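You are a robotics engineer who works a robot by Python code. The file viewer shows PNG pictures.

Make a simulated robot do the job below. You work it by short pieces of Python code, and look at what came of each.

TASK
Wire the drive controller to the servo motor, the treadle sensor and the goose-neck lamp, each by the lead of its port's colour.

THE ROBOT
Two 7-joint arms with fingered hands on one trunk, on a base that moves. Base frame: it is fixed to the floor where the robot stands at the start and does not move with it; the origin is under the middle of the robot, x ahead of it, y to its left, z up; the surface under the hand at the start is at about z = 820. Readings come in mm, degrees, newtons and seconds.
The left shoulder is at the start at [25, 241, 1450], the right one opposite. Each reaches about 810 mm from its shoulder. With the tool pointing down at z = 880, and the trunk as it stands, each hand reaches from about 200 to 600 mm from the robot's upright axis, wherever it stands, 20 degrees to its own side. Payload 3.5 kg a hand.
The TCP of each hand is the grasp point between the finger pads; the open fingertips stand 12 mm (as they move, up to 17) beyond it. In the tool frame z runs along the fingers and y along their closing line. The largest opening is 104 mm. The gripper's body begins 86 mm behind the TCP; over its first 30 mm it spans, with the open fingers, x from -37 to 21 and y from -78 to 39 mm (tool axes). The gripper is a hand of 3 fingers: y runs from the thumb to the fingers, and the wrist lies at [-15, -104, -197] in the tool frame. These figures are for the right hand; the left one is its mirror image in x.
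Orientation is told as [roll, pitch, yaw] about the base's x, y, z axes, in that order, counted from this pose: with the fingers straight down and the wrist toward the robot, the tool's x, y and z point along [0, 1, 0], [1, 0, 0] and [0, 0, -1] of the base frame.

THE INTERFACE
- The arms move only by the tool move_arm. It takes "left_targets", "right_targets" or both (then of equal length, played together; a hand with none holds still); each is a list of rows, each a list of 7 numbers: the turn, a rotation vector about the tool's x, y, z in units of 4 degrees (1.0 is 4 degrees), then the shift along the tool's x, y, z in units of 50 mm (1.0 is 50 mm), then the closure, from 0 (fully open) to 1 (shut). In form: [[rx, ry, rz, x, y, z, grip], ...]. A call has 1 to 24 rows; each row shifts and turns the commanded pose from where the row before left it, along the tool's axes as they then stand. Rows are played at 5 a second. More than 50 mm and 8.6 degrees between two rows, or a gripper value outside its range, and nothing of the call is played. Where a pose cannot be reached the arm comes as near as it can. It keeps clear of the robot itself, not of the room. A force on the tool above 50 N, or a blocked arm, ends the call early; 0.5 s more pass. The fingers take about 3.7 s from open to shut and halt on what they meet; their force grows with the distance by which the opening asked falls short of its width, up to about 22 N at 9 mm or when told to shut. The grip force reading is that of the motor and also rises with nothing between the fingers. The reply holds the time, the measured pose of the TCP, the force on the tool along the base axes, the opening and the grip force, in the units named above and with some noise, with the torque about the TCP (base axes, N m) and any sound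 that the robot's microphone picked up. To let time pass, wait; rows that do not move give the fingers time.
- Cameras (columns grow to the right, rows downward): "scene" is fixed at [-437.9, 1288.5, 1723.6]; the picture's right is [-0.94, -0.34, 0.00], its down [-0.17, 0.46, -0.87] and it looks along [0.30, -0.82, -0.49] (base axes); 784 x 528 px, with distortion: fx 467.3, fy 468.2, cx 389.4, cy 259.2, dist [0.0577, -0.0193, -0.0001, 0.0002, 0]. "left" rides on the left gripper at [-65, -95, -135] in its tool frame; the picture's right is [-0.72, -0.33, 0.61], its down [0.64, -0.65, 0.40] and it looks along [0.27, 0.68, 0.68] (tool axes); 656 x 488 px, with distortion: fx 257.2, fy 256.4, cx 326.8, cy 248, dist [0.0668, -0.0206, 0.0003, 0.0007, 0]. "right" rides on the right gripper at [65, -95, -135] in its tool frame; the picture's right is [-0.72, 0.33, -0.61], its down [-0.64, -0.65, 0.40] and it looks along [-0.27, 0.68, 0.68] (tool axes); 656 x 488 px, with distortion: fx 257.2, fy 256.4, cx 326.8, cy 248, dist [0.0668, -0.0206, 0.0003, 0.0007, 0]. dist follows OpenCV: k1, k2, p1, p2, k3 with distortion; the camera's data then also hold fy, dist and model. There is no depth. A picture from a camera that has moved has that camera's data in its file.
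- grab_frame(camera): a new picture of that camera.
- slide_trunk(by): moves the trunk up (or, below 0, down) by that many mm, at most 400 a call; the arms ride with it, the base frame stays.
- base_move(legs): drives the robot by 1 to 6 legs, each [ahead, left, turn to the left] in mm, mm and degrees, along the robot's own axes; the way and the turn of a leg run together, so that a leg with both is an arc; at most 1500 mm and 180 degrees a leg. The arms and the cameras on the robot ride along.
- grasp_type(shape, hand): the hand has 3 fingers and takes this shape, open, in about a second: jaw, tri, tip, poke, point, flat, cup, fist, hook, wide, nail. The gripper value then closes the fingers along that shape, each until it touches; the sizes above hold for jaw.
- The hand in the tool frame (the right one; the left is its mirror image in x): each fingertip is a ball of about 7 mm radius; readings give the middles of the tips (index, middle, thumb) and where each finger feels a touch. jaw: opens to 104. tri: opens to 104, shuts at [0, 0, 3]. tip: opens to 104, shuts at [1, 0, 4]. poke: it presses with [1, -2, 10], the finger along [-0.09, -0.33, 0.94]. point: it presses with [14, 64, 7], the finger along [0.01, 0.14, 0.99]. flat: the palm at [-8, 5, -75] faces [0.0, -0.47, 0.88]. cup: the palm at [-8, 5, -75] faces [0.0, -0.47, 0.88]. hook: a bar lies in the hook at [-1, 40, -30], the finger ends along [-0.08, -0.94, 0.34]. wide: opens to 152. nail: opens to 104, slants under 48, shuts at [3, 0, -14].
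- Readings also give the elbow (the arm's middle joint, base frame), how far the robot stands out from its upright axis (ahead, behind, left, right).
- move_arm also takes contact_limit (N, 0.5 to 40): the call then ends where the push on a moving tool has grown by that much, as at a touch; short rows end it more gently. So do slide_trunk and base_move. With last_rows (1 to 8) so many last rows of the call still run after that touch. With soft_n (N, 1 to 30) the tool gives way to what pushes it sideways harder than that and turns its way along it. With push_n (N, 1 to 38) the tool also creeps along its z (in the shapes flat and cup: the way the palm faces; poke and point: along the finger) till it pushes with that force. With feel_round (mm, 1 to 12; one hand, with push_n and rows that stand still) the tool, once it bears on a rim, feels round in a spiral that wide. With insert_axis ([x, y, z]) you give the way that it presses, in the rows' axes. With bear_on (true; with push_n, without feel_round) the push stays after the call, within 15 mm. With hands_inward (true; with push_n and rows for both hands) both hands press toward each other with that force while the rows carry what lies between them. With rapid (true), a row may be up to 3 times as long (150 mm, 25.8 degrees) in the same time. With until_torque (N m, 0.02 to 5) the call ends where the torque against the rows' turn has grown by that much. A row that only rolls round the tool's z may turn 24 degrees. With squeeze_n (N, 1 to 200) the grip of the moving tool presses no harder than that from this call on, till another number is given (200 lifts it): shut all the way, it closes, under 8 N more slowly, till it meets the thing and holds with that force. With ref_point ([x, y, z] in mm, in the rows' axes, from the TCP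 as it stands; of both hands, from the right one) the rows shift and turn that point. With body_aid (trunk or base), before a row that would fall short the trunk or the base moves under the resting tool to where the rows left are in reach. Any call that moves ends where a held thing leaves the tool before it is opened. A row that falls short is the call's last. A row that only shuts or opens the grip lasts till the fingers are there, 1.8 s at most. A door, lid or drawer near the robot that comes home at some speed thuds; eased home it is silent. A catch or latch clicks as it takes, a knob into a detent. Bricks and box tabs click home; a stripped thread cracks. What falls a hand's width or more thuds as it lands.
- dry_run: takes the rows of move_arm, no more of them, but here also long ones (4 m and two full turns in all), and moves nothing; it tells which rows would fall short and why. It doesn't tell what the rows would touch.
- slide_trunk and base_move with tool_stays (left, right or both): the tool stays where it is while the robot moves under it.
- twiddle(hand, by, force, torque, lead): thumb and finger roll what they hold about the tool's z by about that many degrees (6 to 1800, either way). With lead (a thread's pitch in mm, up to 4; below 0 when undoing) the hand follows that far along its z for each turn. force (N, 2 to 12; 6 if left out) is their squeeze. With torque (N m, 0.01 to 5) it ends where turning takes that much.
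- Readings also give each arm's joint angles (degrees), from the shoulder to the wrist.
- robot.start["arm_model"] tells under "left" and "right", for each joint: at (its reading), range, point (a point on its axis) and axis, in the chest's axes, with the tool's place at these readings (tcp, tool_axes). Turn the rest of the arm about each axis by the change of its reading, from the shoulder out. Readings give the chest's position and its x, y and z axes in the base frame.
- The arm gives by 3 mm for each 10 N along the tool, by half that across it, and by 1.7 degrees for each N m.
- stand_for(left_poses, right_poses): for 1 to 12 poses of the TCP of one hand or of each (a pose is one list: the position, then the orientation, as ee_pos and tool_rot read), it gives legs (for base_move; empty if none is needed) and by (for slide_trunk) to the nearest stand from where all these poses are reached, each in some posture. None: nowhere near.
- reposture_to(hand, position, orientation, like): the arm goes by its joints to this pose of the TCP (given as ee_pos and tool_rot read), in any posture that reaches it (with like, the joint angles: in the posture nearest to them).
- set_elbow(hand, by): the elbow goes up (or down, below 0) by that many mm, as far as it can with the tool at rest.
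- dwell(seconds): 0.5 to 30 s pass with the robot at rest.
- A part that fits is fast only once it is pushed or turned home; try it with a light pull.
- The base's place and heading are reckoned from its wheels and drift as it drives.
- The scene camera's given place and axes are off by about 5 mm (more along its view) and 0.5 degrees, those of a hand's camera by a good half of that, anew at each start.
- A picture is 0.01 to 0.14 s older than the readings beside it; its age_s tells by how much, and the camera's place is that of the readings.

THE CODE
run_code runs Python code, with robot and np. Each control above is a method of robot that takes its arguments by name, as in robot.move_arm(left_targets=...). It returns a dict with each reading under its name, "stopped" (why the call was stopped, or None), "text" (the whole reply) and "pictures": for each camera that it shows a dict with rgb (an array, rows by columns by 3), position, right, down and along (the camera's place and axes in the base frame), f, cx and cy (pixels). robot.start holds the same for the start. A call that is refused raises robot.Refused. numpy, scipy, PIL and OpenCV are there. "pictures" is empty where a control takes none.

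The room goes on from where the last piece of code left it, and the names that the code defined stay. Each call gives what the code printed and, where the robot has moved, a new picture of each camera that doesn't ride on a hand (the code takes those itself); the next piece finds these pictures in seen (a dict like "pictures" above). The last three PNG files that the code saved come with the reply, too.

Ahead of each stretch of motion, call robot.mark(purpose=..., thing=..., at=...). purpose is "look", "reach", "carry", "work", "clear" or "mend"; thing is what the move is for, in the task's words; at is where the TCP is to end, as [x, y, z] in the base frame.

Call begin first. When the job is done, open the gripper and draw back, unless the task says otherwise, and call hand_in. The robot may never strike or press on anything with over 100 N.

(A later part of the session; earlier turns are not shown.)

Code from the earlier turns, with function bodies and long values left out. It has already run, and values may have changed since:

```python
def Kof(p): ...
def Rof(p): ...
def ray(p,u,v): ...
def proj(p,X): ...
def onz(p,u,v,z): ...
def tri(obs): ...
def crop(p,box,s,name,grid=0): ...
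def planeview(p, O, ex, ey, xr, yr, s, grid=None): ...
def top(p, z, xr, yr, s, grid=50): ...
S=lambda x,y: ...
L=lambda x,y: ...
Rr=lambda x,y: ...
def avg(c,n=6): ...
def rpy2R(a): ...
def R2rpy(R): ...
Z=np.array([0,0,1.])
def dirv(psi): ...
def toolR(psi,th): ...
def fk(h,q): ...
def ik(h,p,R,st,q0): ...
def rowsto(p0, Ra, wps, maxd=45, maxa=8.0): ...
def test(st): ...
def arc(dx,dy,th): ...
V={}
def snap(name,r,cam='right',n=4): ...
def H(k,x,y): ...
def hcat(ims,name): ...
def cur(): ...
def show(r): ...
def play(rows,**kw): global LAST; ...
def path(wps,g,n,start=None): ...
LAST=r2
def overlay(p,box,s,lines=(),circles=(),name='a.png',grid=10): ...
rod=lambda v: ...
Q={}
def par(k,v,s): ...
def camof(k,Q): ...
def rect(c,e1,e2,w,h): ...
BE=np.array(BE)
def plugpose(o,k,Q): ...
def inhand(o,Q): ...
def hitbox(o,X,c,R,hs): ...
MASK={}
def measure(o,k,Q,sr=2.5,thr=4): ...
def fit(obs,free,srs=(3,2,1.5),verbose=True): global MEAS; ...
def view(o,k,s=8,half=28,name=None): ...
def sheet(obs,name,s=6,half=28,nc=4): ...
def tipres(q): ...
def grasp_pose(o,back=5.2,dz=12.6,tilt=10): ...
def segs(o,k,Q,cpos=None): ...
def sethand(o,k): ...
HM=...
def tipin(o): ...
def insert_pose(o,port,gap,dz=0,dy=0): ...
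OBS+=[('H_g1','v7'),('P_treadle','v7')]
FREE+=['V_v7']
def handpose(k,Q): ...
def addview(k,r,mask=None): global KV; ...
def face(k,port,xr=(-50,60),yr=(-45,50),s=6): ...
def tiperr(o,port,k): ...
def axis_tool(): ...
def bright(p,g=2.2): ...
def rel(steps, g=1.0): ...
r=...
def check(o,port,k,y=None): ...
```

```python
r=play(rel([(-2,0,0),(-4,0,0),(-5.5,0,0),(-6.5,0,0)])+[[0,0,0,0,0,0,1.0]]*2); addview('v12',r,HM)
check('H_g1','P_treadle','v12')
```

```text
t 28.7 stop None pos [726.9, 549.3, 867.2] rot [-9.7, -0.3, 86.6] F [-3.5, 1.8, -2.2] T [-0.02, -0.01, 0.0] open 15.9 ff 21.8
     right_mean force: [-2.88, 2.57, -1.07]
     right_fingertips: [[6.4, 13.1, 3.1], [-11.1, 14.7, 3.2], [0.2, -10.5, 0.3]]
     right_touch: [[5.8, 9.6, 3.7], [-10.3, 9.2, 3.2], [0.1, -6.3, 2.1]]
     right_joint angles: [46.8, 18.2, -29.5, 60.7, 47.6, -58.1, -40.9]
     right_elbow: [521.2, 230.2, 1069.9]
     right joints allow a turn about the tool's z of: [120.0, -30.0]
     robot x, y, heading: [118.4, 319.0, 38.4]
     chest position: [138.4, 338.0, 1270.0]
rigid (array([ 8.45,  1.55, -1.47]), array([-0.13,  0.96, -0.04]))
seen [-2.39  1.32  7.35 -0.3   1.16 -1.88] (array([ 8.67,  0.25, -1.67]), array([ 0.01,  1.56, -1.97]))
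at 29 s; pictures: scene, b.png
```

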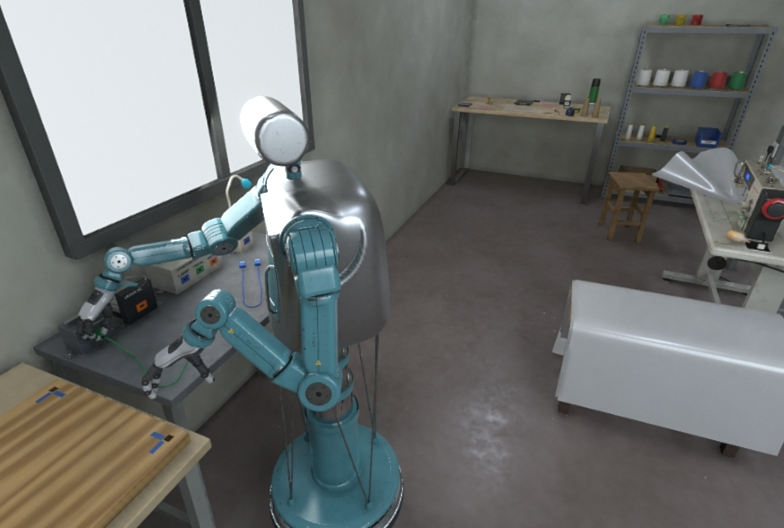

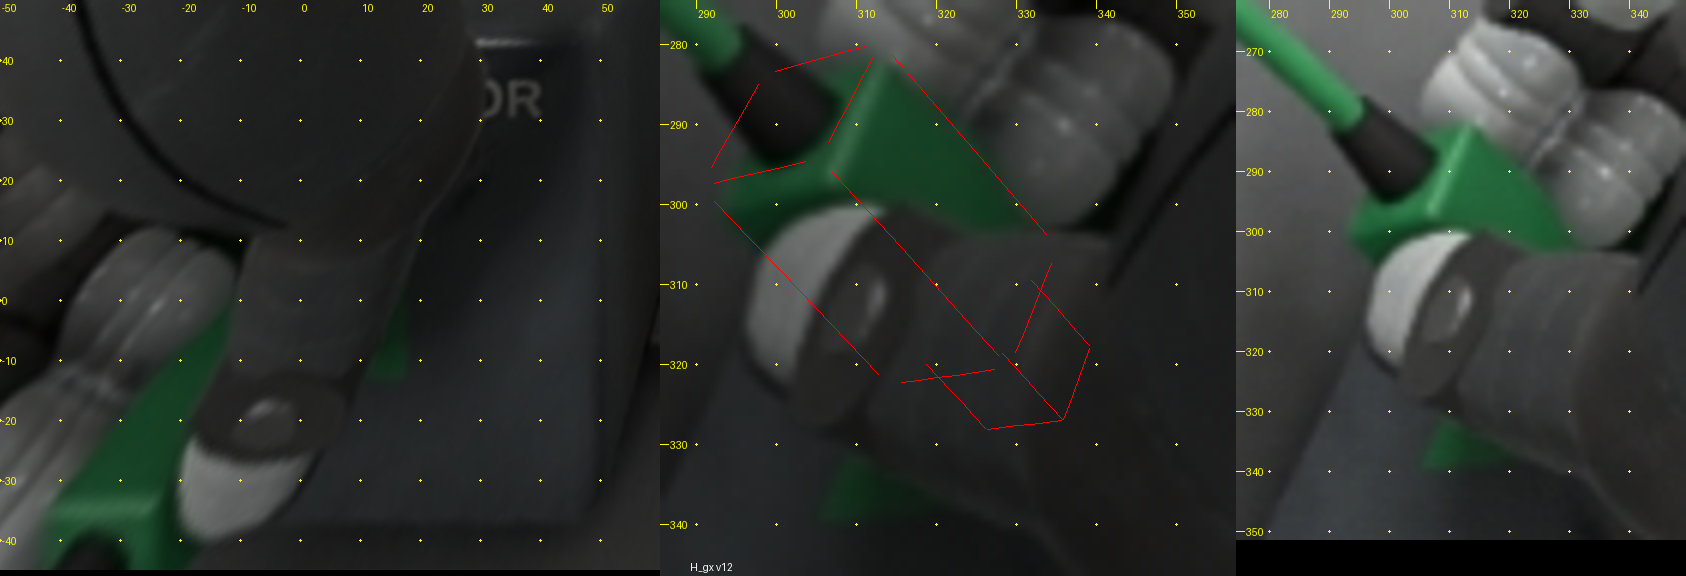

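```python
r=play(rel([(-2,0.3,0),(-4,0.5,0)])+[[0,0,0,0,0,0,1.0]]*2); addview('v13',r,HM)
check('H_g1','P_treadle','v13')
```

```text
t 29.6 stop None pos [723.6, 548.0, 867.2] rot [-9.9, -0.2, 86.6] F [3.0, 1.6, -2.0] T [0.03, -0.01, -0.04] open 15.9 ff 22.1
     right_mean force: [3.09, 1.3, -1.64]
     right_fingertips: [[6.4, 13.1, 3.1], [-11.1, 14.7, 3.2], [-1.7, -11.0, 0.7]]
     right_touch: [[5.8, 9.3, 2.6], [-11.4, 9.8, 3.4], [-0.8, -6.0, 2.7]]
     right_joint angles: [46.3, 18.4, -29.6, 61.7, 46.9, -58.2, -40.1]
     right_elbow: [517.3, 228.8, 1069.3]
     right joints allow a turn about the tool's z of: [130.0, -30.0]
     robot x, y, heading: [118.4, 318.9, 38.4]
     chest position: [140.4, 338.3, 1271.1]
rigid (array([ 6.13, -0.06, -1.51]), array([-0.29,  0.63, -0.16]))
seen [-3.6   1.08  7.24  0.07  0.21 -0.46] (array([ 7.53, -1.02, -1.  ]), array([ 0.22,  0.27, -0.67]))
at 30 s; pictures: scene, b.png
```

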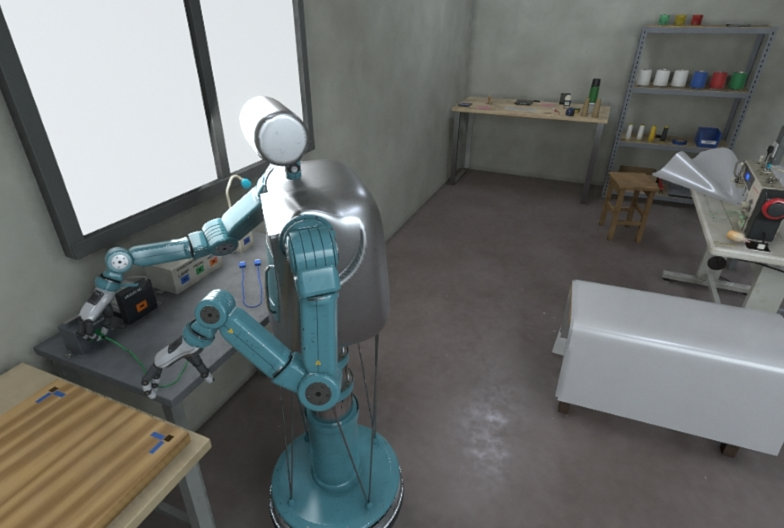

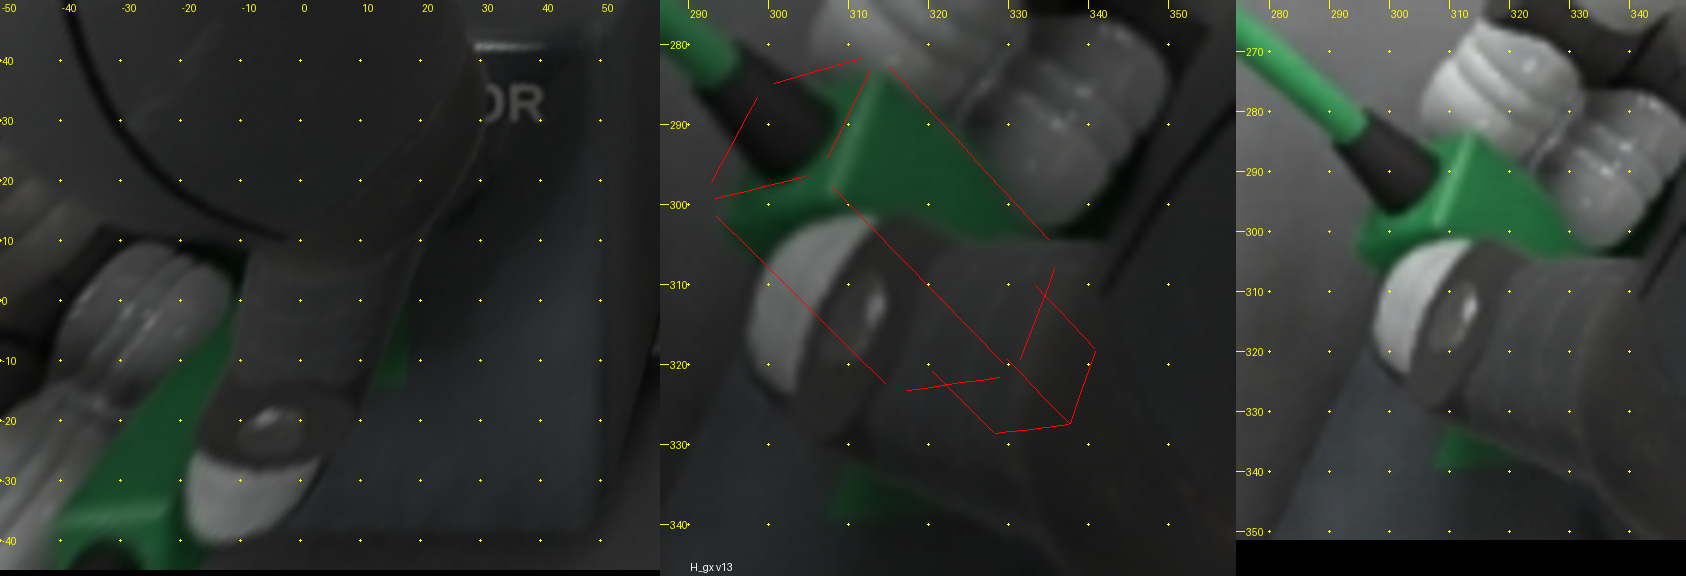

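```python
robot.mark(purpose='clear',thing='green plug in the treadle sensor',at=[665,540,905])
r=play(rel([(3,0,-.3),(6,0,-.5),(6,0,-.5),(3,0,-.5)])+[[0,0,0,0,0,0,0.66]]); addview('v14',r,MASK['v3'][0])
p0,Ra=cur()
r=play(path([(p0+[-10,0,22],Ra),([665,540,905],toolR(-9,10))],0.66,5)); addview('v15',r,MASK['v3'][0])
crop(V['v15'],(0,0,656,488),2,'a.png',50)
a=Q['yaw'][0]; par('F_g1',np.r_[Q['P_treadle']-14.6*dirv(a),0,0,a],[3,.3,3,1,1,1])
sheet([('F_g1','v14'),('F_g1','v15')],'b.png',s=8,half=40)
```

```text
t 31.8 stop None pos [726.7, 547.6, 866.0] rot [-9.8, -0.3, 86.7] F [0.3, -0.8, 0.0] T [-0.02, 0.0, 0.01] open 33.8 ff 0.1
     right_fingertips: [[5.6, 23.4, 4.0], [-10.8, 25.8, 4.0], [-1.7, -25.2, 2.5]]
     right_joint angles: [46.7, 18.3, -29.5, 60.7, 47.4, -58.1, -40.9]
     right_elbow: [519.5, 230.9, 1067.2]
     right joints allow a turn about the tool's z of: [120.0, -30.0]
     robot x, y, heading: [118.3, 318.9, 38.4]
     chest position: [138.7, 338.1, 1269.9]
t 33.1 stop None pos [665.3, 540.7, 906.9] rot [-10.4, 0.0, 80.9] F [-0.4, 0.7, -0.1] T [-0.01, -0.01, -0.01] open 34.0 ff 0.0
     right_fingertips: [[5.6, 23.4, 4.0], [-10.8, 25.8, 4.0], [-1.7, -25.2, 2.5]]
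     right_joint angles: [38.4, 21.4, -30.3, 87.4, 35.3, -68.7, -18.0]
     right_elbow: [502.5, 198.4, 1046.5]
     right joints allow a turn about the tool's z of: [150.0, -70.0]
     robot x, y, heading: [118.3, 318.9, 38.4]
     chest position: [138.4, 338.0, 1270.0]
at 33 s; pictures: scene, a.png, b.png
```

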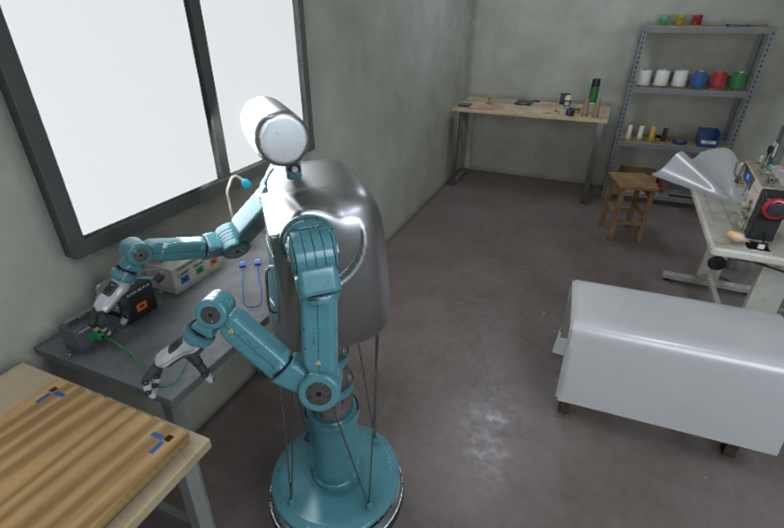

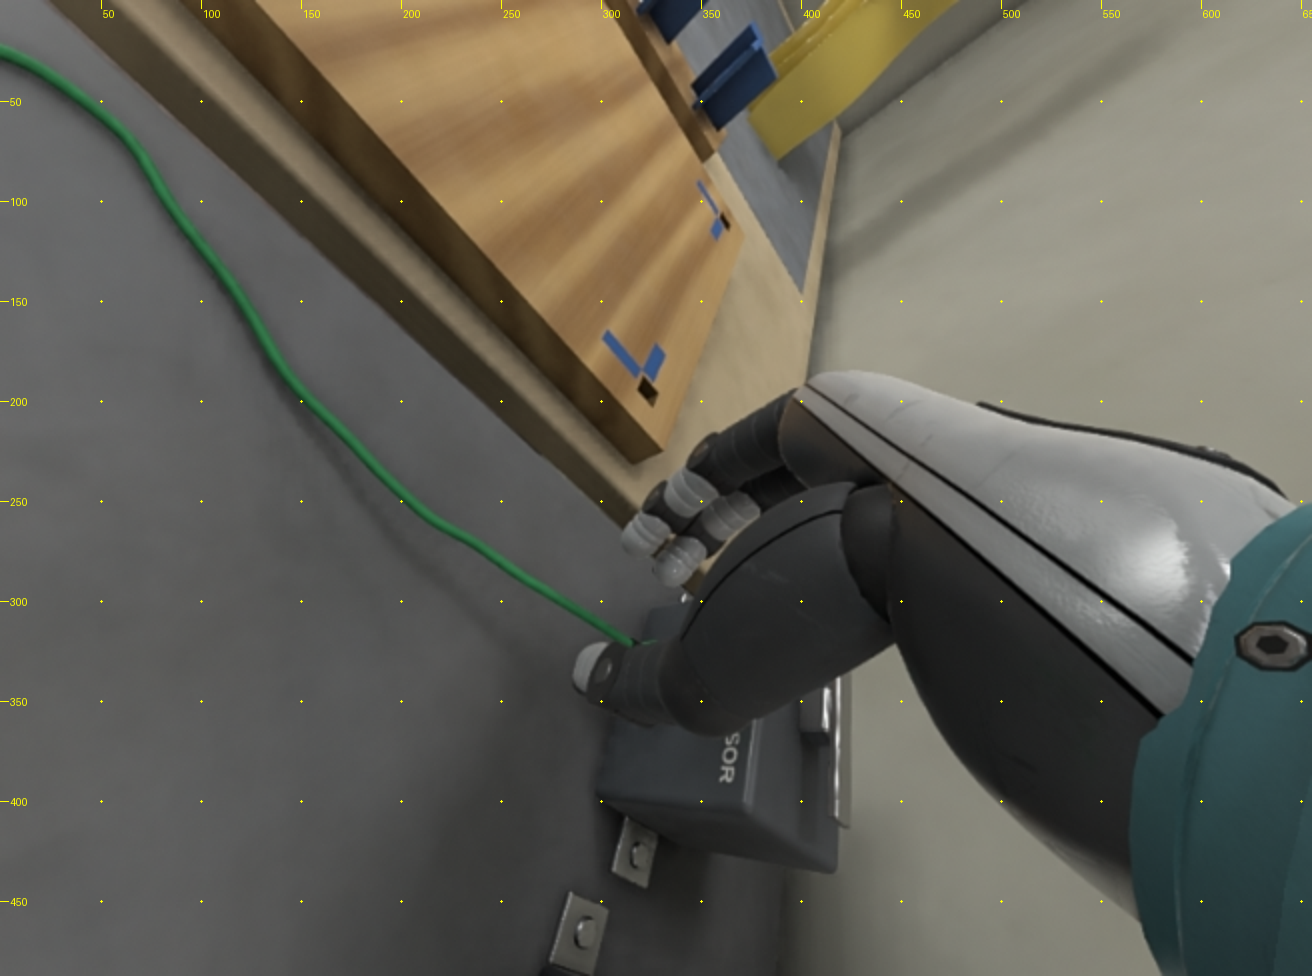

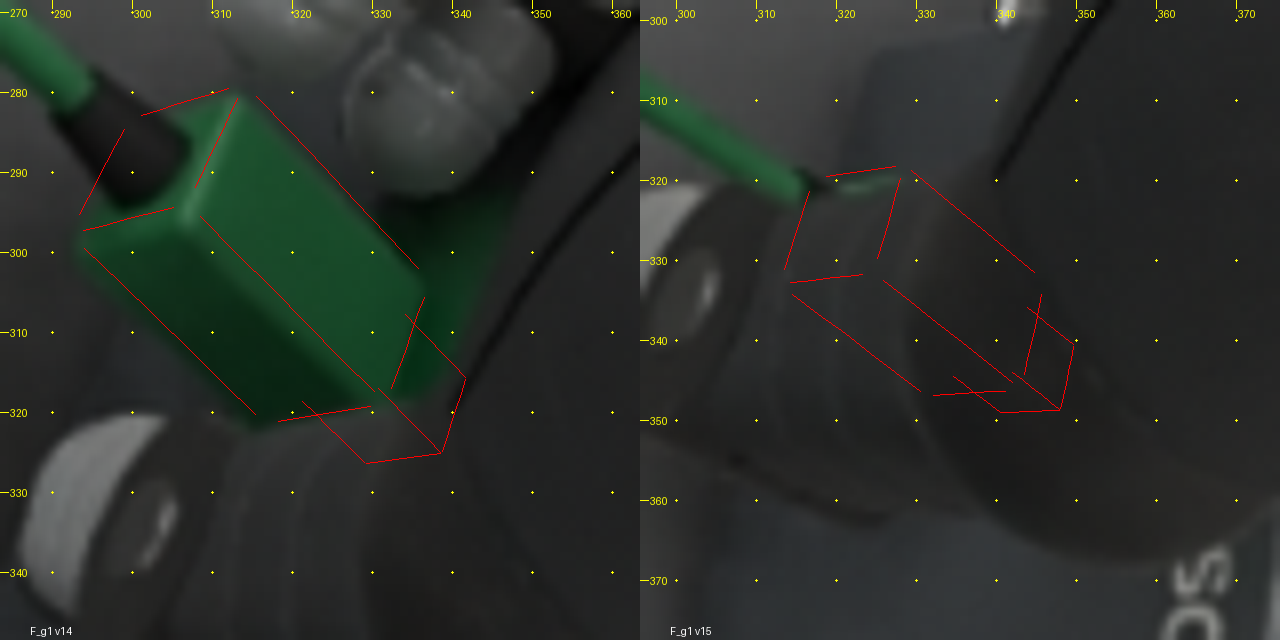

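```python
robot.mark(purpose='reach',thing='green lead, second plug',at=[499,325,834])
rows=path([([585,430,912],toolR(-52,10)),([502,327,882],toolR(-87,10))],0.66,15)
d=robot.dry_run(right_targets=rows); print(d['text'],len(rows))
OM=[(284,340),(289,323),(300,319),(338,320),(345,300),(326,290),(310,272),(322,245),(345,222),(400,186),(440,185),(656,240),(656,488),(580,470),(480,385),(446,321),(400,350),(375,362),(355,371),(325,364),(292,353)]
if 'every row' in d['text']:
    r=play(rows); addview('v16',r,OM); crop(V['v16'],(0,0,656,488),2,'a.png',50)
    hcat([top(camof('v16',Q),835,(450,550),(270,370),6,10),view('T_g2','v16',8,36)],'b.png')
```

```text
every row is in reach
right fingertips at the last pose, as now bent (base frame): [[525.0, 333.0, 877.0], [527.0, 316.0, 880.0], [477.0, 324.0, 879.0]] 15
t 36.4 stop None pos [501.4, 326.8, 882.7] rot [-10.0, 0.6, 3.1] F [0.6, -0.2, 0.3] T [0.04, 0.01, 0.01] open 34.0 ff 0.1
     right_fingertips: [[5.6, 23.4, 4.0], [-10.8, 25.8, 4.0], [-1.7, -25.2, 2.5]]
     right_joint angles: [-7.1, 13.0, -27.1, 135.0, -32.3, -106.9, 48.7]
     right_elbow: [308.7, 95.9, 972.4]
     right joints allow a turn about the tool's z of: [30.0, -300.0]
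     robot x, y, heading: [118.4, 318.9, 38.4]
     chest position: [138.8, 338.0, 1269.6]
at 36 s; pictures: scene, a.png, b.png
```

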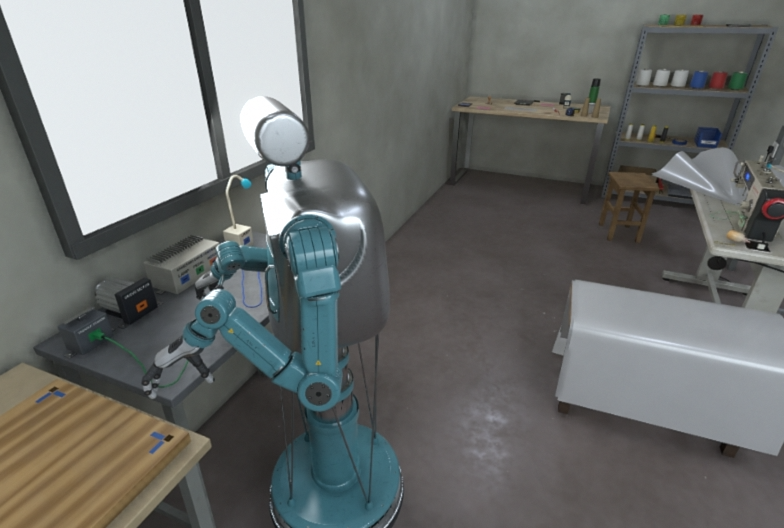

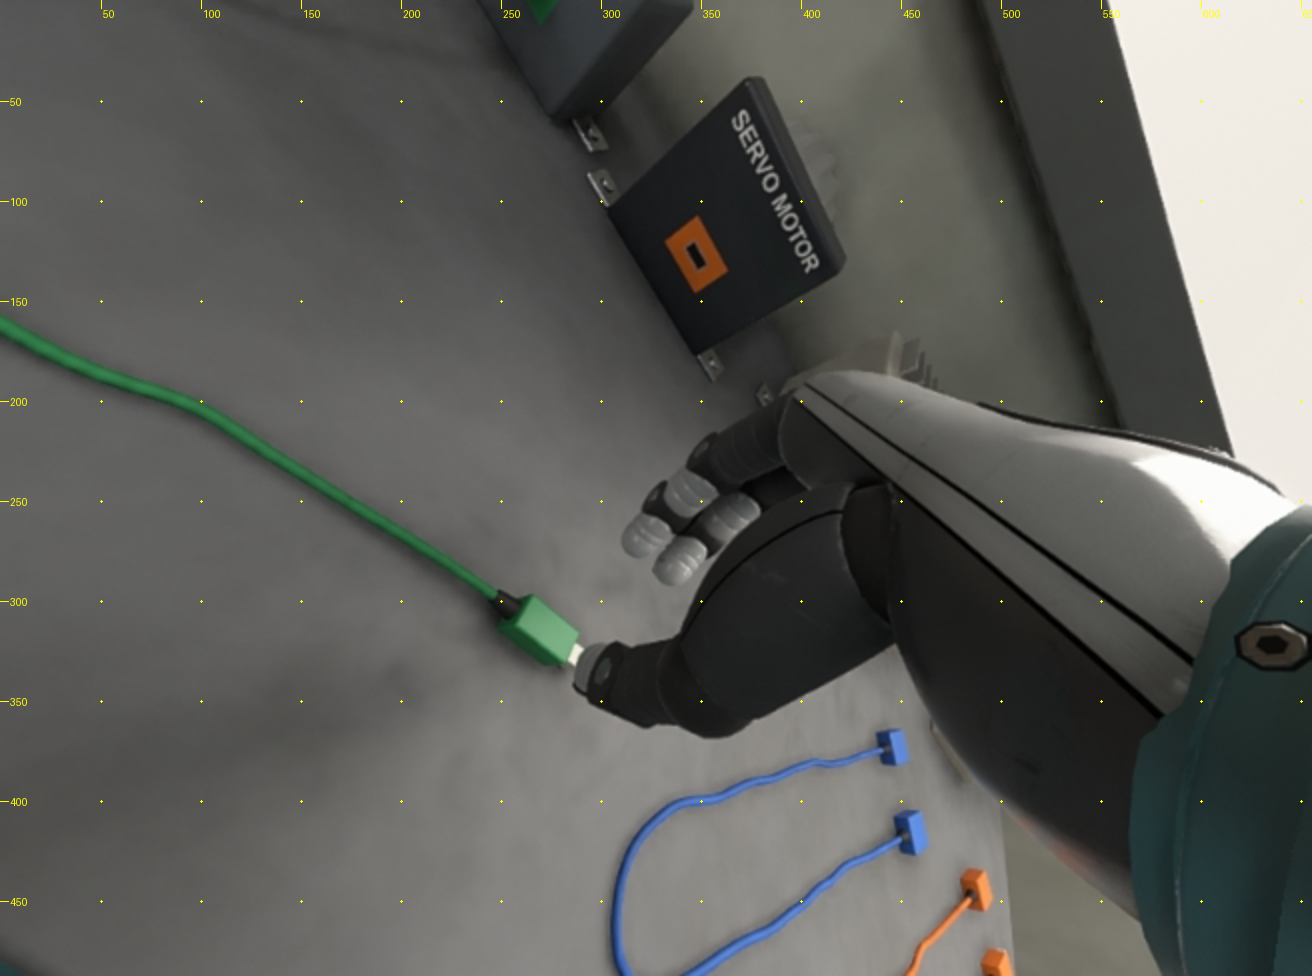

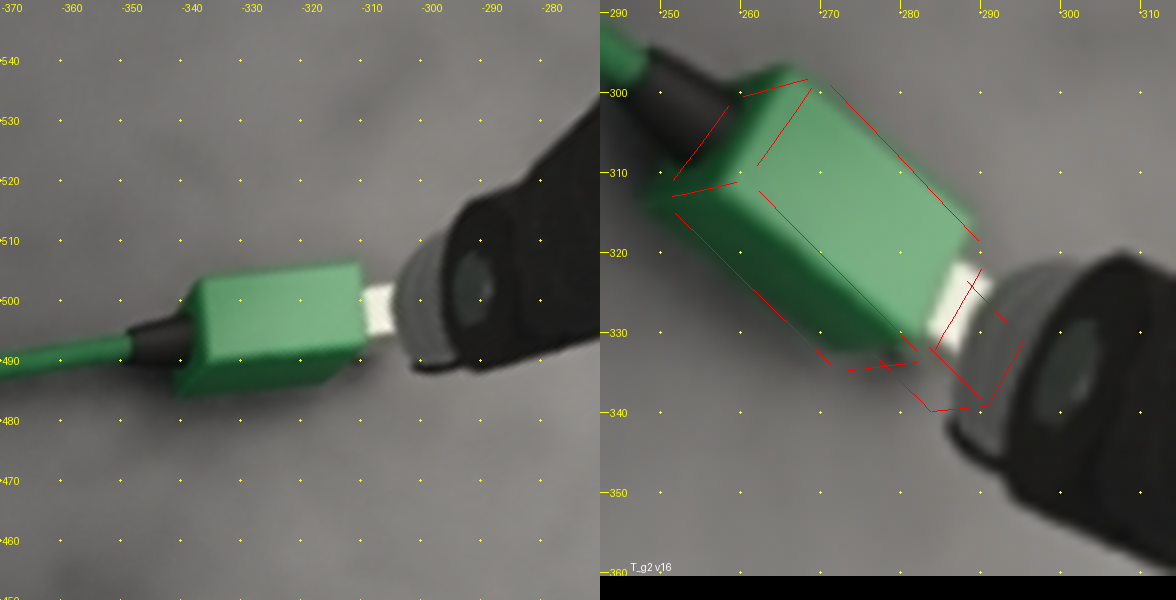

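```python
par('T_g3',[498,323,-84.5],10)
OBS+=[('T_g3','v16'),('P_motor','v16')]; FREE+=['T_g3','V_v16']
fit([('T_g3','v16'),('P_motor','v16')],['T_g3','V_v16'],srs=(3,2,1.5),verbose=2)
def grasp_pose(o,back=4.6,dz=13.8,tilt=10,side=1.2):
    v=Q[o]; return np.array([v[0],v[1],Q['tz'][0]+dz])-back*dirv(v[2])-side*dirv(v[2]+90),toolR(v[2],tilt)
pg,Rg=grasp_pose('T_g3'); print(pg)
r=play(path([(pg+[0,0,14],Rg),(pg,Rg)],0.73,6,start=handpose('v16',Q))); addview('v17',r,MASK['v4'][0])
fit([('T_g3','v17'),('P_motor','v17')],['V_v17'],srs=(3,2,1.5),verbose=2)
print(handpose('v17',Q)[0]-pg); sethand('g3','v17')
view('T_g3','v17',8,50,'a.png')
```

```text
cost 11.9 n 116
  T_g3 [498.   322.41 -84.27] +- [0.31 0.27 0.43]
  V_v16 [ 0.1  -0.23 -0.25 -0.    0.01 -0.02] +- [0.36 0.22 0.23 0.06 0.05 0.05]
  {'T_g3@v16': (50, 0.13), 'P_motor@v16': (53, 0.06)}
[496.34 326.87 833.75]
t 37.9 stop None pos [496.9, 327.5, 832.8] rot [-9.9, -0.2, 5.7] F [-0.5, 0.0, 0.6] T [-0.01, -0.06, -0.02] open 28.9 ff 0.1
     right_fingertips: [[6.1, 20.5, 3.6], [-11.6, 20.7, 4.4], [-0.8, -22.3, 2.7]]
     right_touch: [[10.0, 22.4, 12.2], -, -]
     right_joint angles: [-11.4, 14.6, -28.3, 127.7, -32.7, -95.6, 54.3]
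     right_elbow: [295.9, 78.5, 978.7]
     right joints allow a turn about the tool's z of: [40.0, -310.0]
     robot x, y, heading: [118.3, 318.9, 38.4]
     chest position: [138.6, 338.1, 1269.7]
cost 25.8 n 110
  V_v17 [-0.46  0.23  0.09  0.05 -0.16 -0.08] +- [0.18 0.14 0.2  0.06 0.04 0.04]
  {'T_g3@v17': (39, 0.4), 'P_motor@v17': (61, 0.04)}
[ 0.42  0.9  -0.1 ]
[-4.36  0.66  6.75 -0.44 -0.15  0.11]
at 38 s; pictures: scene, a.png
```

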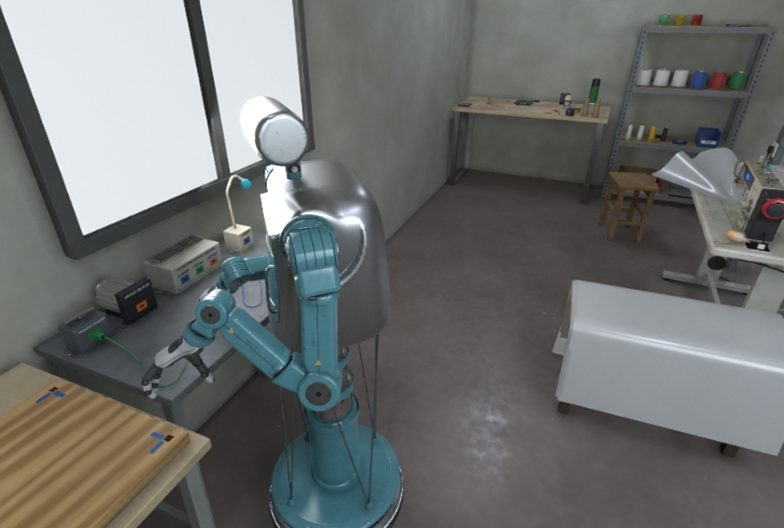

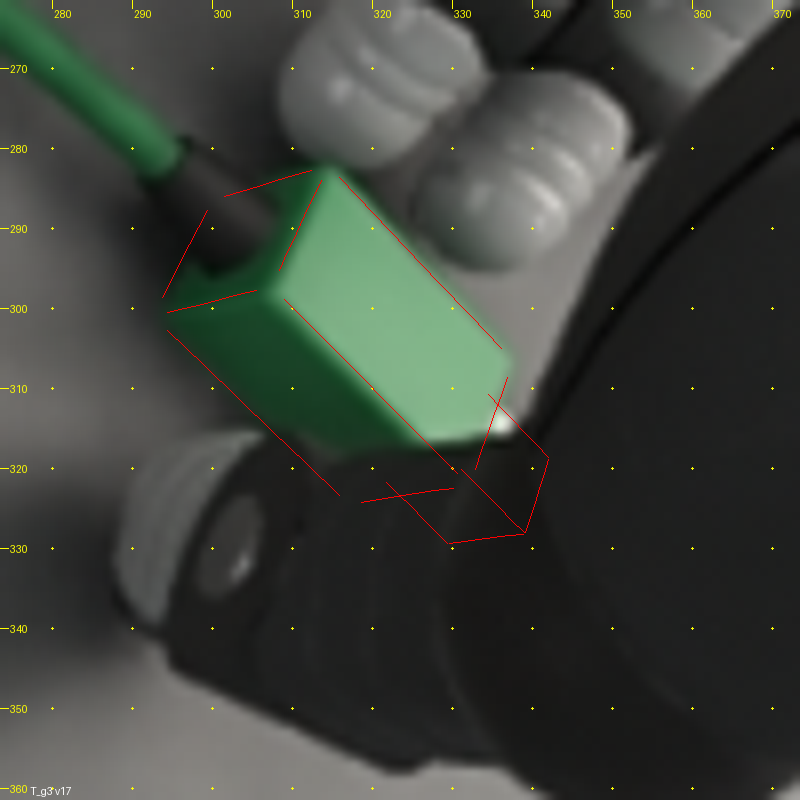

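```python
r=play(rowsto(*handpose('v17',Q),[(pg+[0,0,.2],Rg,0.8)])+[[0,0,0,0,0,0,1.0]]*2); addview('v18',r,HM)
_measure=measure
def measure(o,k,Q,sr=2.5,thr=4):
    M=_measure(o,k,Q,sr,thr)
    if o[0]=='T' and len(M):
        i=M[:,0].astype(int)%12; M=M[~((BE[i,0,2]<0)&(BE[i,1,2]<0))]
    return M
par('dim_g',[28,14.4,14.2,9.6,8.0,7.7,1.8],[1,.3,.3,1,.3,.2,.5])
par('F_g1',np.r_[Q['P_treadle']-14.3*dirv(Q['yaw'][0])-Z,0,0,Q['yaw'][0]],[2,.7,2,1,1,1])
OBS+=[('T_g3','v17'),('P_motor','v17'),('F_g1','v14')]; FREE+=['V_v17','F_g1']
fit(OBS,FREE,srs=(2.5,1.5),verbose=2)
sethand('g3','v18')
sheet([('T_g3','v17'),('F_g1','v14'),('H_g3','v18'),('T_g2','v5')],'a.png',s=7,half=40,nc=2)
```

```text
t 39.1 stop None pos [496.8, 327.3, 834.6] rot [-10.0, 0.1, 5.6] F [-0.2, -0.6, -0.1] T [-0.01, -0.03, 0.02] open 16.9 ff 21.9
     right_mean force: [0.42, -0.15, 0.68]
     right_fingertips: [[7.0, 12.8, 2.6], [-11.0, 15.1, 3.5], [0.6, -10.4, 0.9]]
     right_touch: [[7.1, 9.4, 2.9], [-11.5, 9.6, 1.8], [1.5, -6.0, 0.6]]
     right_joint angles: [-11.3, 14.6, -28.0, 127.8, -32.2, -95.9, 53.9]
     right_elbow: [298.0, 77.8, 979.5]
     right joints allow a turn about the tool's z of: [40.0, -310.0]
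     robot x, y, heading: [118.3, 318.9, 38.4]
     chest position: [138.7, 338.1, 1269.7]
cost 254.3 n 1293
  cam [-0.38  1.62  1.87 -0.18 -0.6   0.11] +- [0.39 0.35 0.42 0.07 0.07 0.11]
  tz [819.92] +- [0.27]
  patch [36.06 26.22] +- [0.07 0.06]
  yaw [-3.09] +- [0.24]
  dim_g [27.36 13.65 14.33 10.5   8.02  8.06  0.72] +- [0.17 0.14 0.19 0.15 0.07 0.17 0.27]
  hole_g [8.47 8.24] +- [0.24 0.26]
  hole_b [18.    4.44] +- [2.   0.31]
  hole_o [14.57  6.41] +- [0.17 0.09]
  T_g1 [555.47 319.04 -90.45] +- [0.4  0.36 0.29]
  T_g2 [499.47 319.52 -90.82] +- [0.37 0.36 0.14]
  P_cb [728.12 208.14 860.  ] +- [0.93 0.78 0.97]
  P_motor [735.31 389.14 861.41] +- [0.69 0.5  0.5 ]
  P_treadle [745.72 548.88 860.49] +- [0.77 0.57 0.67]
  V_v1 [ 0.1  -0.3   0.12 -0.07 -0.    0.05] +- [0.35 0.34 0.37 0.05 0.05 0.05]
  V_v2 [-0.    0.29 -0.23  0.05  0.03 -0.  ] +- [0.28 0.29 0.35 0.05 0.05 0.05]
  V_v3 [-0.21  0.07 -0.1  -0.04  0.07  0.  ] +- [0.21 0.2  0.2  0.06 0.05 0.04]
  V_v4 [ 0.08  0.22 -0.08 -0.    0.01  0.05] +- [0.22 0.21 0.19 0.05 0.05 0.04]
  V_v5 [-0.24  0.42  0.45  0.   -0.03 -0.03] +- [0.22 0.21 0.2  0.05 0.05 0.04]
  V_v6 [-0.02 -0.29  0.08  0.04 -0.01 -0.04] +- [0.34 0.24 0.26 0.06 0.06 0.06]
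  H_g1 [-2.2   1.99  7.36 -0.47  0.03 -0.57] +- [0.33 0.31 0.4  0.58 0.48 0.46]
  V_v7 [-0.03 -0.14 -0.34 -0.    0.01 -0.01] +- [0.37 0.35 0.34 0.06 0.06 0.06]
  T_g3 [499.22 321.89 -84.5 ] +- [0.42 0.38 0.33]
  V_v16 [ 0.51 -0.35 -0.11 -0.03  0.05  0.03] +- [0.29 0.23 0.26 0.06 0.05 0.05]
  V_v17 [-0.23  0.11  0.19  0.03 -0.12 -0.06] +- [0.29 0.23 0.25 0.06 0.05 0.05]
  F_g1 [728.97 547.69 862.46   2.34  -1.4   -3.31] +- [0.55 0.46 0.62 0.57 0.56 0.55]
  {'T_g1@v1': (23, 0.07), 'T_g1@v2': (40, 0.14), 'T_g1@v3': (33, 0.14), 'T_g2@v1': (27, 0.06), 'T_g2@v2': (20, 0.05), 'T_g2@v3': (73, 0.15), 'P_cb@v1': (31, 0.14), 'P_cb@v2': (52, 0.06), 'P_motor@v3': (62, 0.04), 'P_treadle@v1': (15, 0.2), 'T_g1@v4': (38, 0.42), 'T_g2@v4': (85, 0.1), 'P_motor@v4': (77, 0.03), 'H_g1@v6': (30, 0.38), 'P_treadle@v6': (37, 0.05), 'P_motor@v6': (30, 0.06), 'T_g2@v5': (87, 0.13), 'P_motor@v5': (77, 0.04), 'H_g1@v7': (29, 0.31), 'P_treadle@v7': (58, 0.12), 'T_g3@v16': (45, 0.09), 'P_motor@v16': (54, 0.05), 'T_g3@v17': (39, 0.31), 'P_motor@v17': (61, 0.03), 'F_g1@v14': (59, 0.24)}
[-4.09  1.87  8.1   0.14 -0.04 -0.17]
at 39 s; pictures: scene, a.png
```

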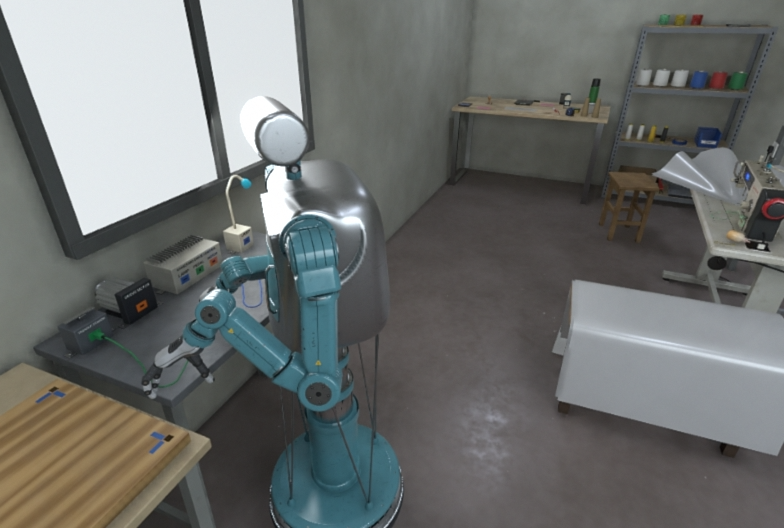

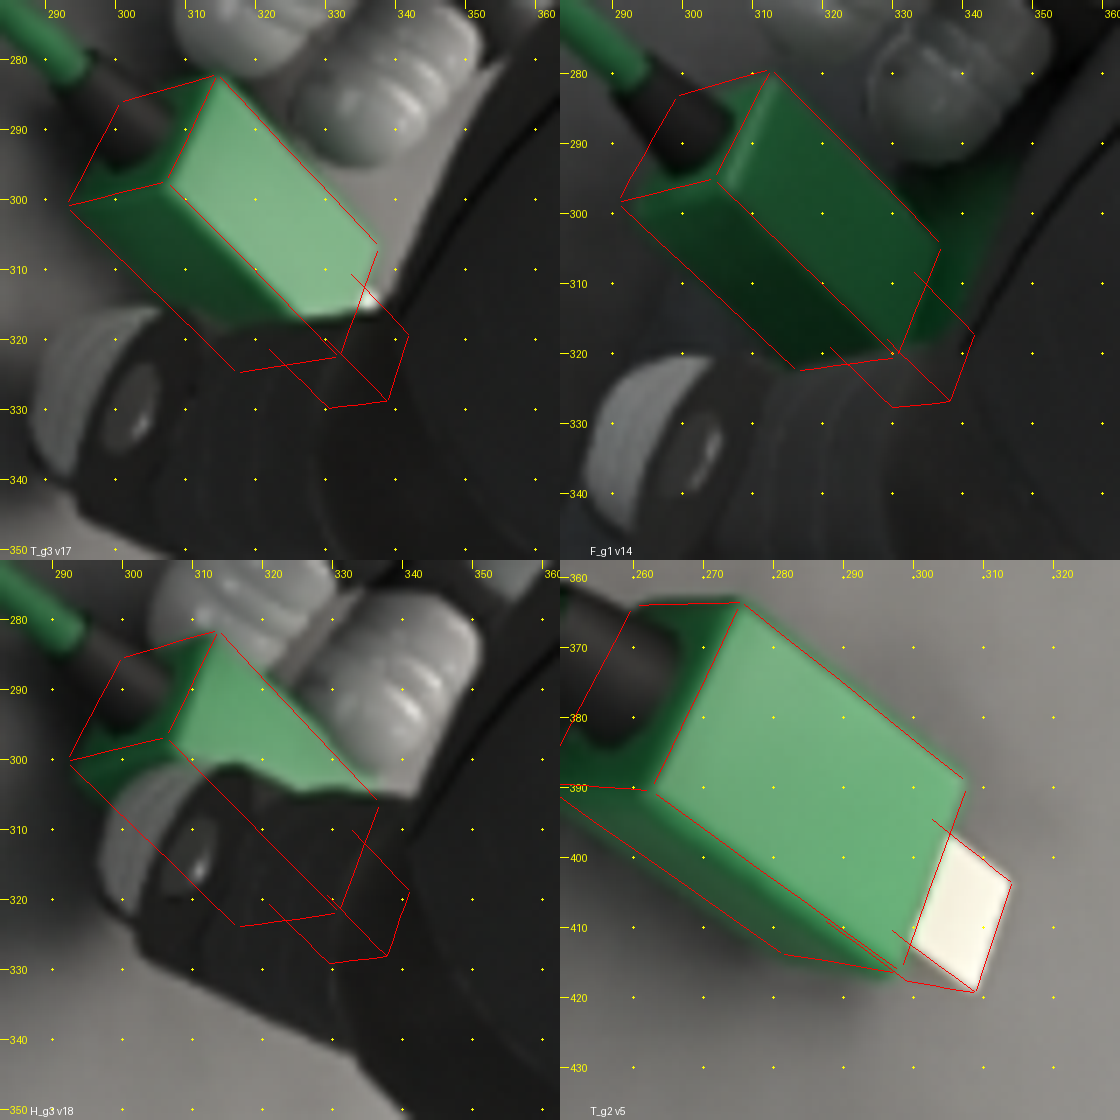

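```python
def handfit(o,kpre,kpost):
    # differential fit of the plug's place in the hand
    m=MASK[kpre]; MASK[kpre]=MASK[kpost]; sg=[1,2,.15,.3,.3,5]
    sethand(o,kpre); a0=Q['H_'+o].copy(); par('H_'+o,a0,sg); fit([('H_'+o,kpre)],['H_'+o],verbose=0); bias=Q['H_'+o]-a0; MASK[kpre]=m
    sethand(o,kpost); par('H_'+o,Q['H_'+o],sg); fit([('H_'+o,kpost)],['H_'+o],verbose=0)
    print('bias',bias,'fit',Q['H_'+o]); par('H_'+o,Q['H_'+o]-bias,[.4,.4,.4,.5,.5,.7]); print(Q['H_'+o])
handfit('g3','v17','v18')
a=Q['yaw'][0]
par('P_cg',Q['P_cb']-70*dirv(a+90),5);par('P_co',Q['P_cb']-140*dirv(a+90),5)
robot.mark(purpose='carry',thing='green lead, second plug, to the drive controller',at=[float(x) for x in insert_pose('H_g3','P_cg',3)[0]])
pi_,Ri=insert_pose('H_g3','P_cg',60,4); print(pi_,R2rpy(Ri))
p0,Ra=cur()
rows=path([(p0+[3,-3,22],Ra),([580,235,880],toolR(-50,10)),(pi_,Ri)],1.0,17)
d=robot.dry_run(right_targets=rows); print(d['text'],len(rows))
if 'every row' in d['text']:
    r=play(rows); addview('v19',r,HM); crop(V['v19'],(0,0,656,488),2,'a.png',50)
    sheet([('H_g3','v19'),('P_cg','v19'),('P_co','v19')],'b.png',s=6,half=40)
```

```text
[-4.72  1.6   7.6  -0.4  -0.14 -0.15]
[-4.09  1.87  8.1   0.14 -0.04 -0.17]
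bias [-0.25  0.13  0.   -0.04  0.11 -1.08] fit [-4.47  2.33  8.09  0.06  0.02  2.29]
[-4.22  2.2   8.09  0.1  -0.08  3.37]
[634.52 141.23 871.24] [-9.92  0.1  83.54]
every row is in reach
right fingertips at the last pose, as now bent (base frame): [[630.0, 155.0, 866.0], [648.0, 155.0, 869.0], [634.0, 130.0, 869.0]] 17
t 42.8 stop None pos [635.0, 140.7, 870.5] rot [-9.6, 0.2, 83.9] F [0.2, 0.1, -0.6] T [0.0, 0.01, 0.01] open 15.9 ff 21.8
     right_fingertips: [[6.2, 12.6, 2.6], [-11.6, 14.4, 2.7], [0.7, -10.2, 0.3]]
     right_touch: [[5.1, 8.3, 2.5], [-11.5, 9.9, 2.9], [0.8, -5.8, 1.6]]
     right_joint angles: [-59.3, 67.2, 33.0, 108.9, 99.1, -32.5, -64.4]
     right_elbow: [414.4, -109.2, 1202.9]
     right joints allow a turn about the tool's z of: [10.0, -210.0]
     robot x, y, heading: [118.3, 318.9, 38.4]
     chest position: [138.6, 338.0, 1270.2]
at 43 s; pictures: scene, a.png, b.png
```

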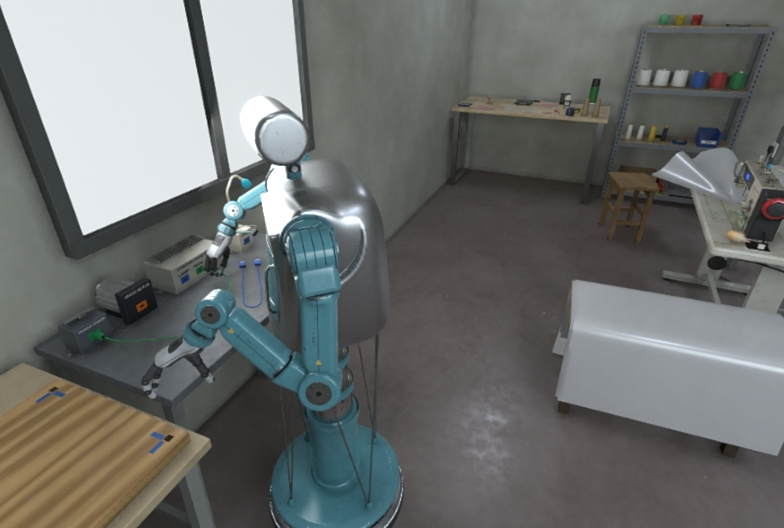

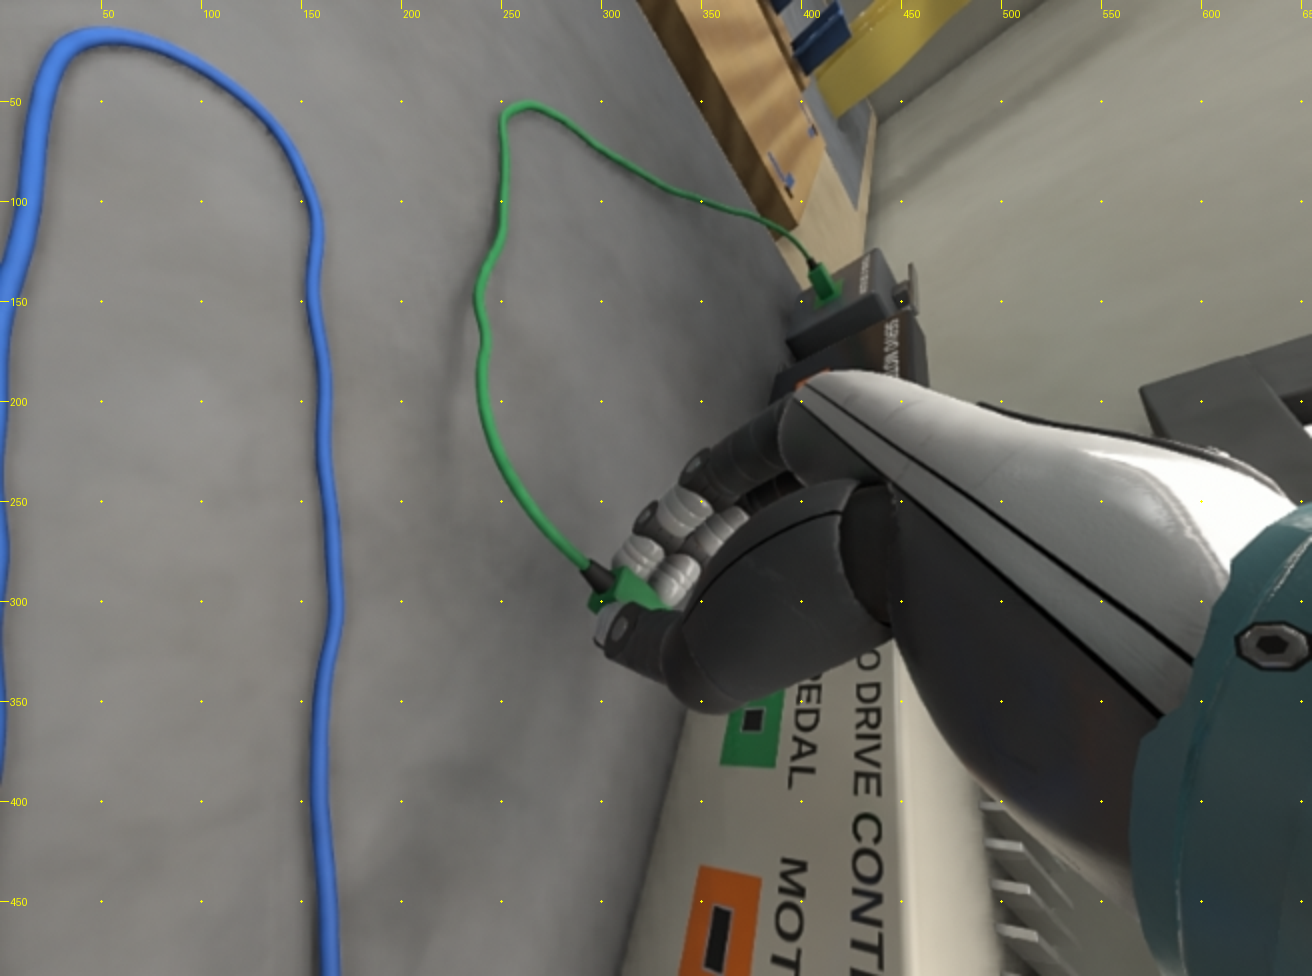

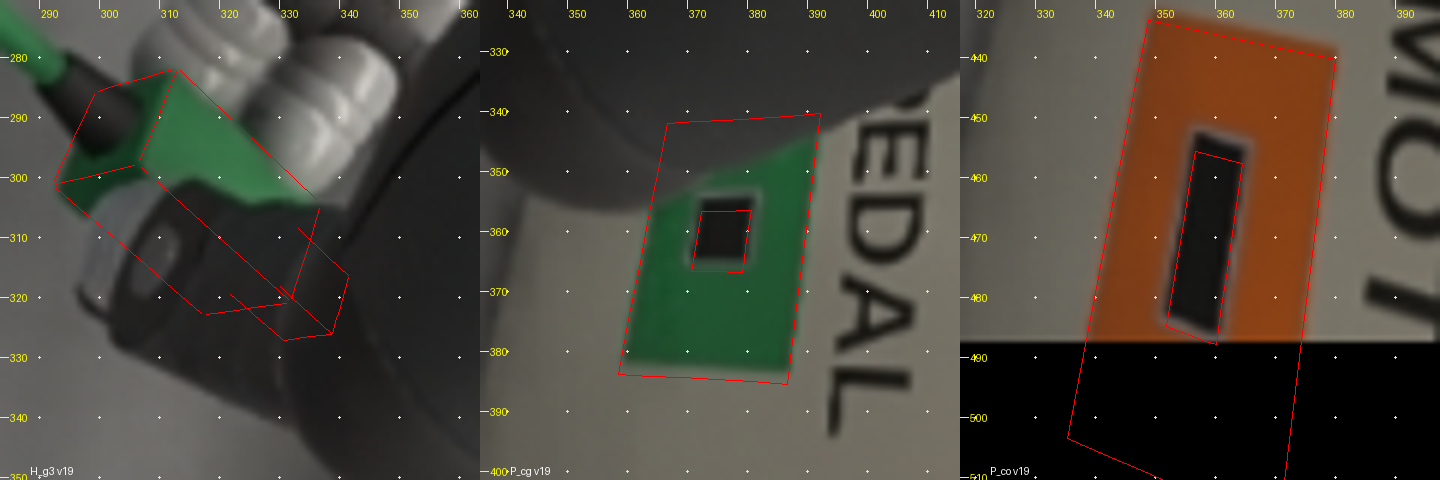

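```python
def portres(q):
    l=dirv(q['yaw'][0]+90); d=dirv(q['yaw'][0]); a=q['P_cb']-q['P_cg']; b=q['P_cg']-q['P_co']
    return np.r_[(a-b)/0.1,a@d/0.1,a[2]/0.1,(a@l-70)/0.5,(q['P_motor'][2]-q['P_cg'][2])/0.7,(q['P_treadle'][2]-q['P_cg'][2])/0.7]
EXTRA=[tipres,portres]
OBS=[o for o in OBS if o[0][0] not in 'HF']; FREE=[f for f in FREE if f[0] not in 'HF']
par('dim_g',[27.7,14.2,14.2,10.1,8.0,7.8,1.3],[.2,.1,.1,.2,.1,.1,.1])
Q['P_cg'][1]+=1.5;Q['P_co'][1]+=1.2
OBS+=[('P_cg','v19'),('P_co','v19')]; FREE+=['P_cg','P_co','V_v19']
fit(OBS,FREE,srs=(3,2,1.5),verbose=1); print(Q['V_v19'])
def refit_hand(o,k0,k1):
    x='H_'+o[2]+'x'; out=[]
    for k in (k0,k1):
        par(x,Q[o],[1,1,.15,.3,.3,4]); fit([(x,k)],[x],verbose=0); out.append(Q[x].copy())
    print('change',out[1]-out[0]); return out[1]-out[0]
handfit('g3','v17','v18')
ch=refit_hand('H_g3','v18','v19')
hcat([crop(V[k],(275,262,350,332),6,None,10) for k in ['v5','v18','v19']],'a.png')
```

```text
cost 202.8 n 1296
  cam [-0.26  1.37  1.99 -0.16 -0.56  0.08] +- [0.38 0.33 0.42 0.06 0.06 0.09]
  tz [820.05] +- [0.27]
  patch [36.05 26.18] +- [0.06 0.05]
  yaw [-3.14] +- [0.16]
  dim_g [27.71 13.97 14.15 10.15  8.01  7.86  1.38] +- [0.08 0.05 0.09 0.09 0.06 0.09 0.09]
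  hole_g [8.46 8.28] +- [0.21 0.2 ]
  hole_b [18.   4.6] +- [2.   0.31]
  hole_o [14.69  6.51] +- [0.15 0.07]
  T_g1 [555.15 319.21 -90.47] +- [0.33 0.34 0.29]
  T_g2 [499.14 319.67 -90.86] +- [0.31 0.35 0.13]
  P_cb [727.14 209.01 860.44] +- [0.44 0.47 0.49]
  P_motor [734.86 389.35 861.16] +- [0.57 0.41 0.46]
  P_treadle [745.21 548.88 860.29] +- [0.64 0.48 0.57]
  T_g3 [498.92 322.04 -84.44] +- [0.4  0.37 0.35]
  P_cg [723.31 139.03 860.42] +- [0.48 0.45 0.48]
  P_co [719.48  69.04 860.37] +- [0.58 0.45 0.49]
  {'T_g1@v1': (22, 0.08), 'T_g1@v2': (38, 0.14), 'T_g1@v3': (33, 0.14), 'T_g2@v1': (27, 0.05), 'T_g2@v2': (20, 0.05), 'T_g2@v3': (67, 0.17), 'P_cb@v1': (31, 0.14), 'P_cb@v2': (52, 0.07), 'P_motor@v3': (62, 0.05), 'P_treadle@v1': (15, 0.15), 'T_g1@v4': (33, 0.53), 'T_g2@v4': (82, 0.08), 'P_motor@v4': (77, 0.03), 'P_treadle@v6': (37, 0.05), 'P_motor@v6': (31, 0.08), 'T_g2@v5': (81, 0.12), 'P_motor@v5': (77, 0.03), 'P_treadle@v7': (58, 0.11), 'T_g3@v16': (41, 0.07), 'P_motor@v16': (53, 0.06), 'T_g3@v17': (36, 0.35), 'P_motor@v17': (61, 0.04), 'P_cg@v19': (53, 0.1), 'P_co@v19': (90, 0.1)}
[-0.1  -0.14  0.02 -0.03  0.02  0.  ]
[-4.51  1.35  7.52 -0.4  -0.14 -0.08]
[-3.92  1.59  8.03  0.14 -0.04 -0.11]
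bias [-0.21  0.15 -0.   -0.02  0.14 -1.18] fit [-4.22  2.1   8.03  0.1   0.04  2.24]
[-4.01  1.95  8.03  0.12 -0.1   3.42]
change [ 0.58 -0.17  0.    0.02 -0.22  3.08]
at 43 s; pictures: a.png
```

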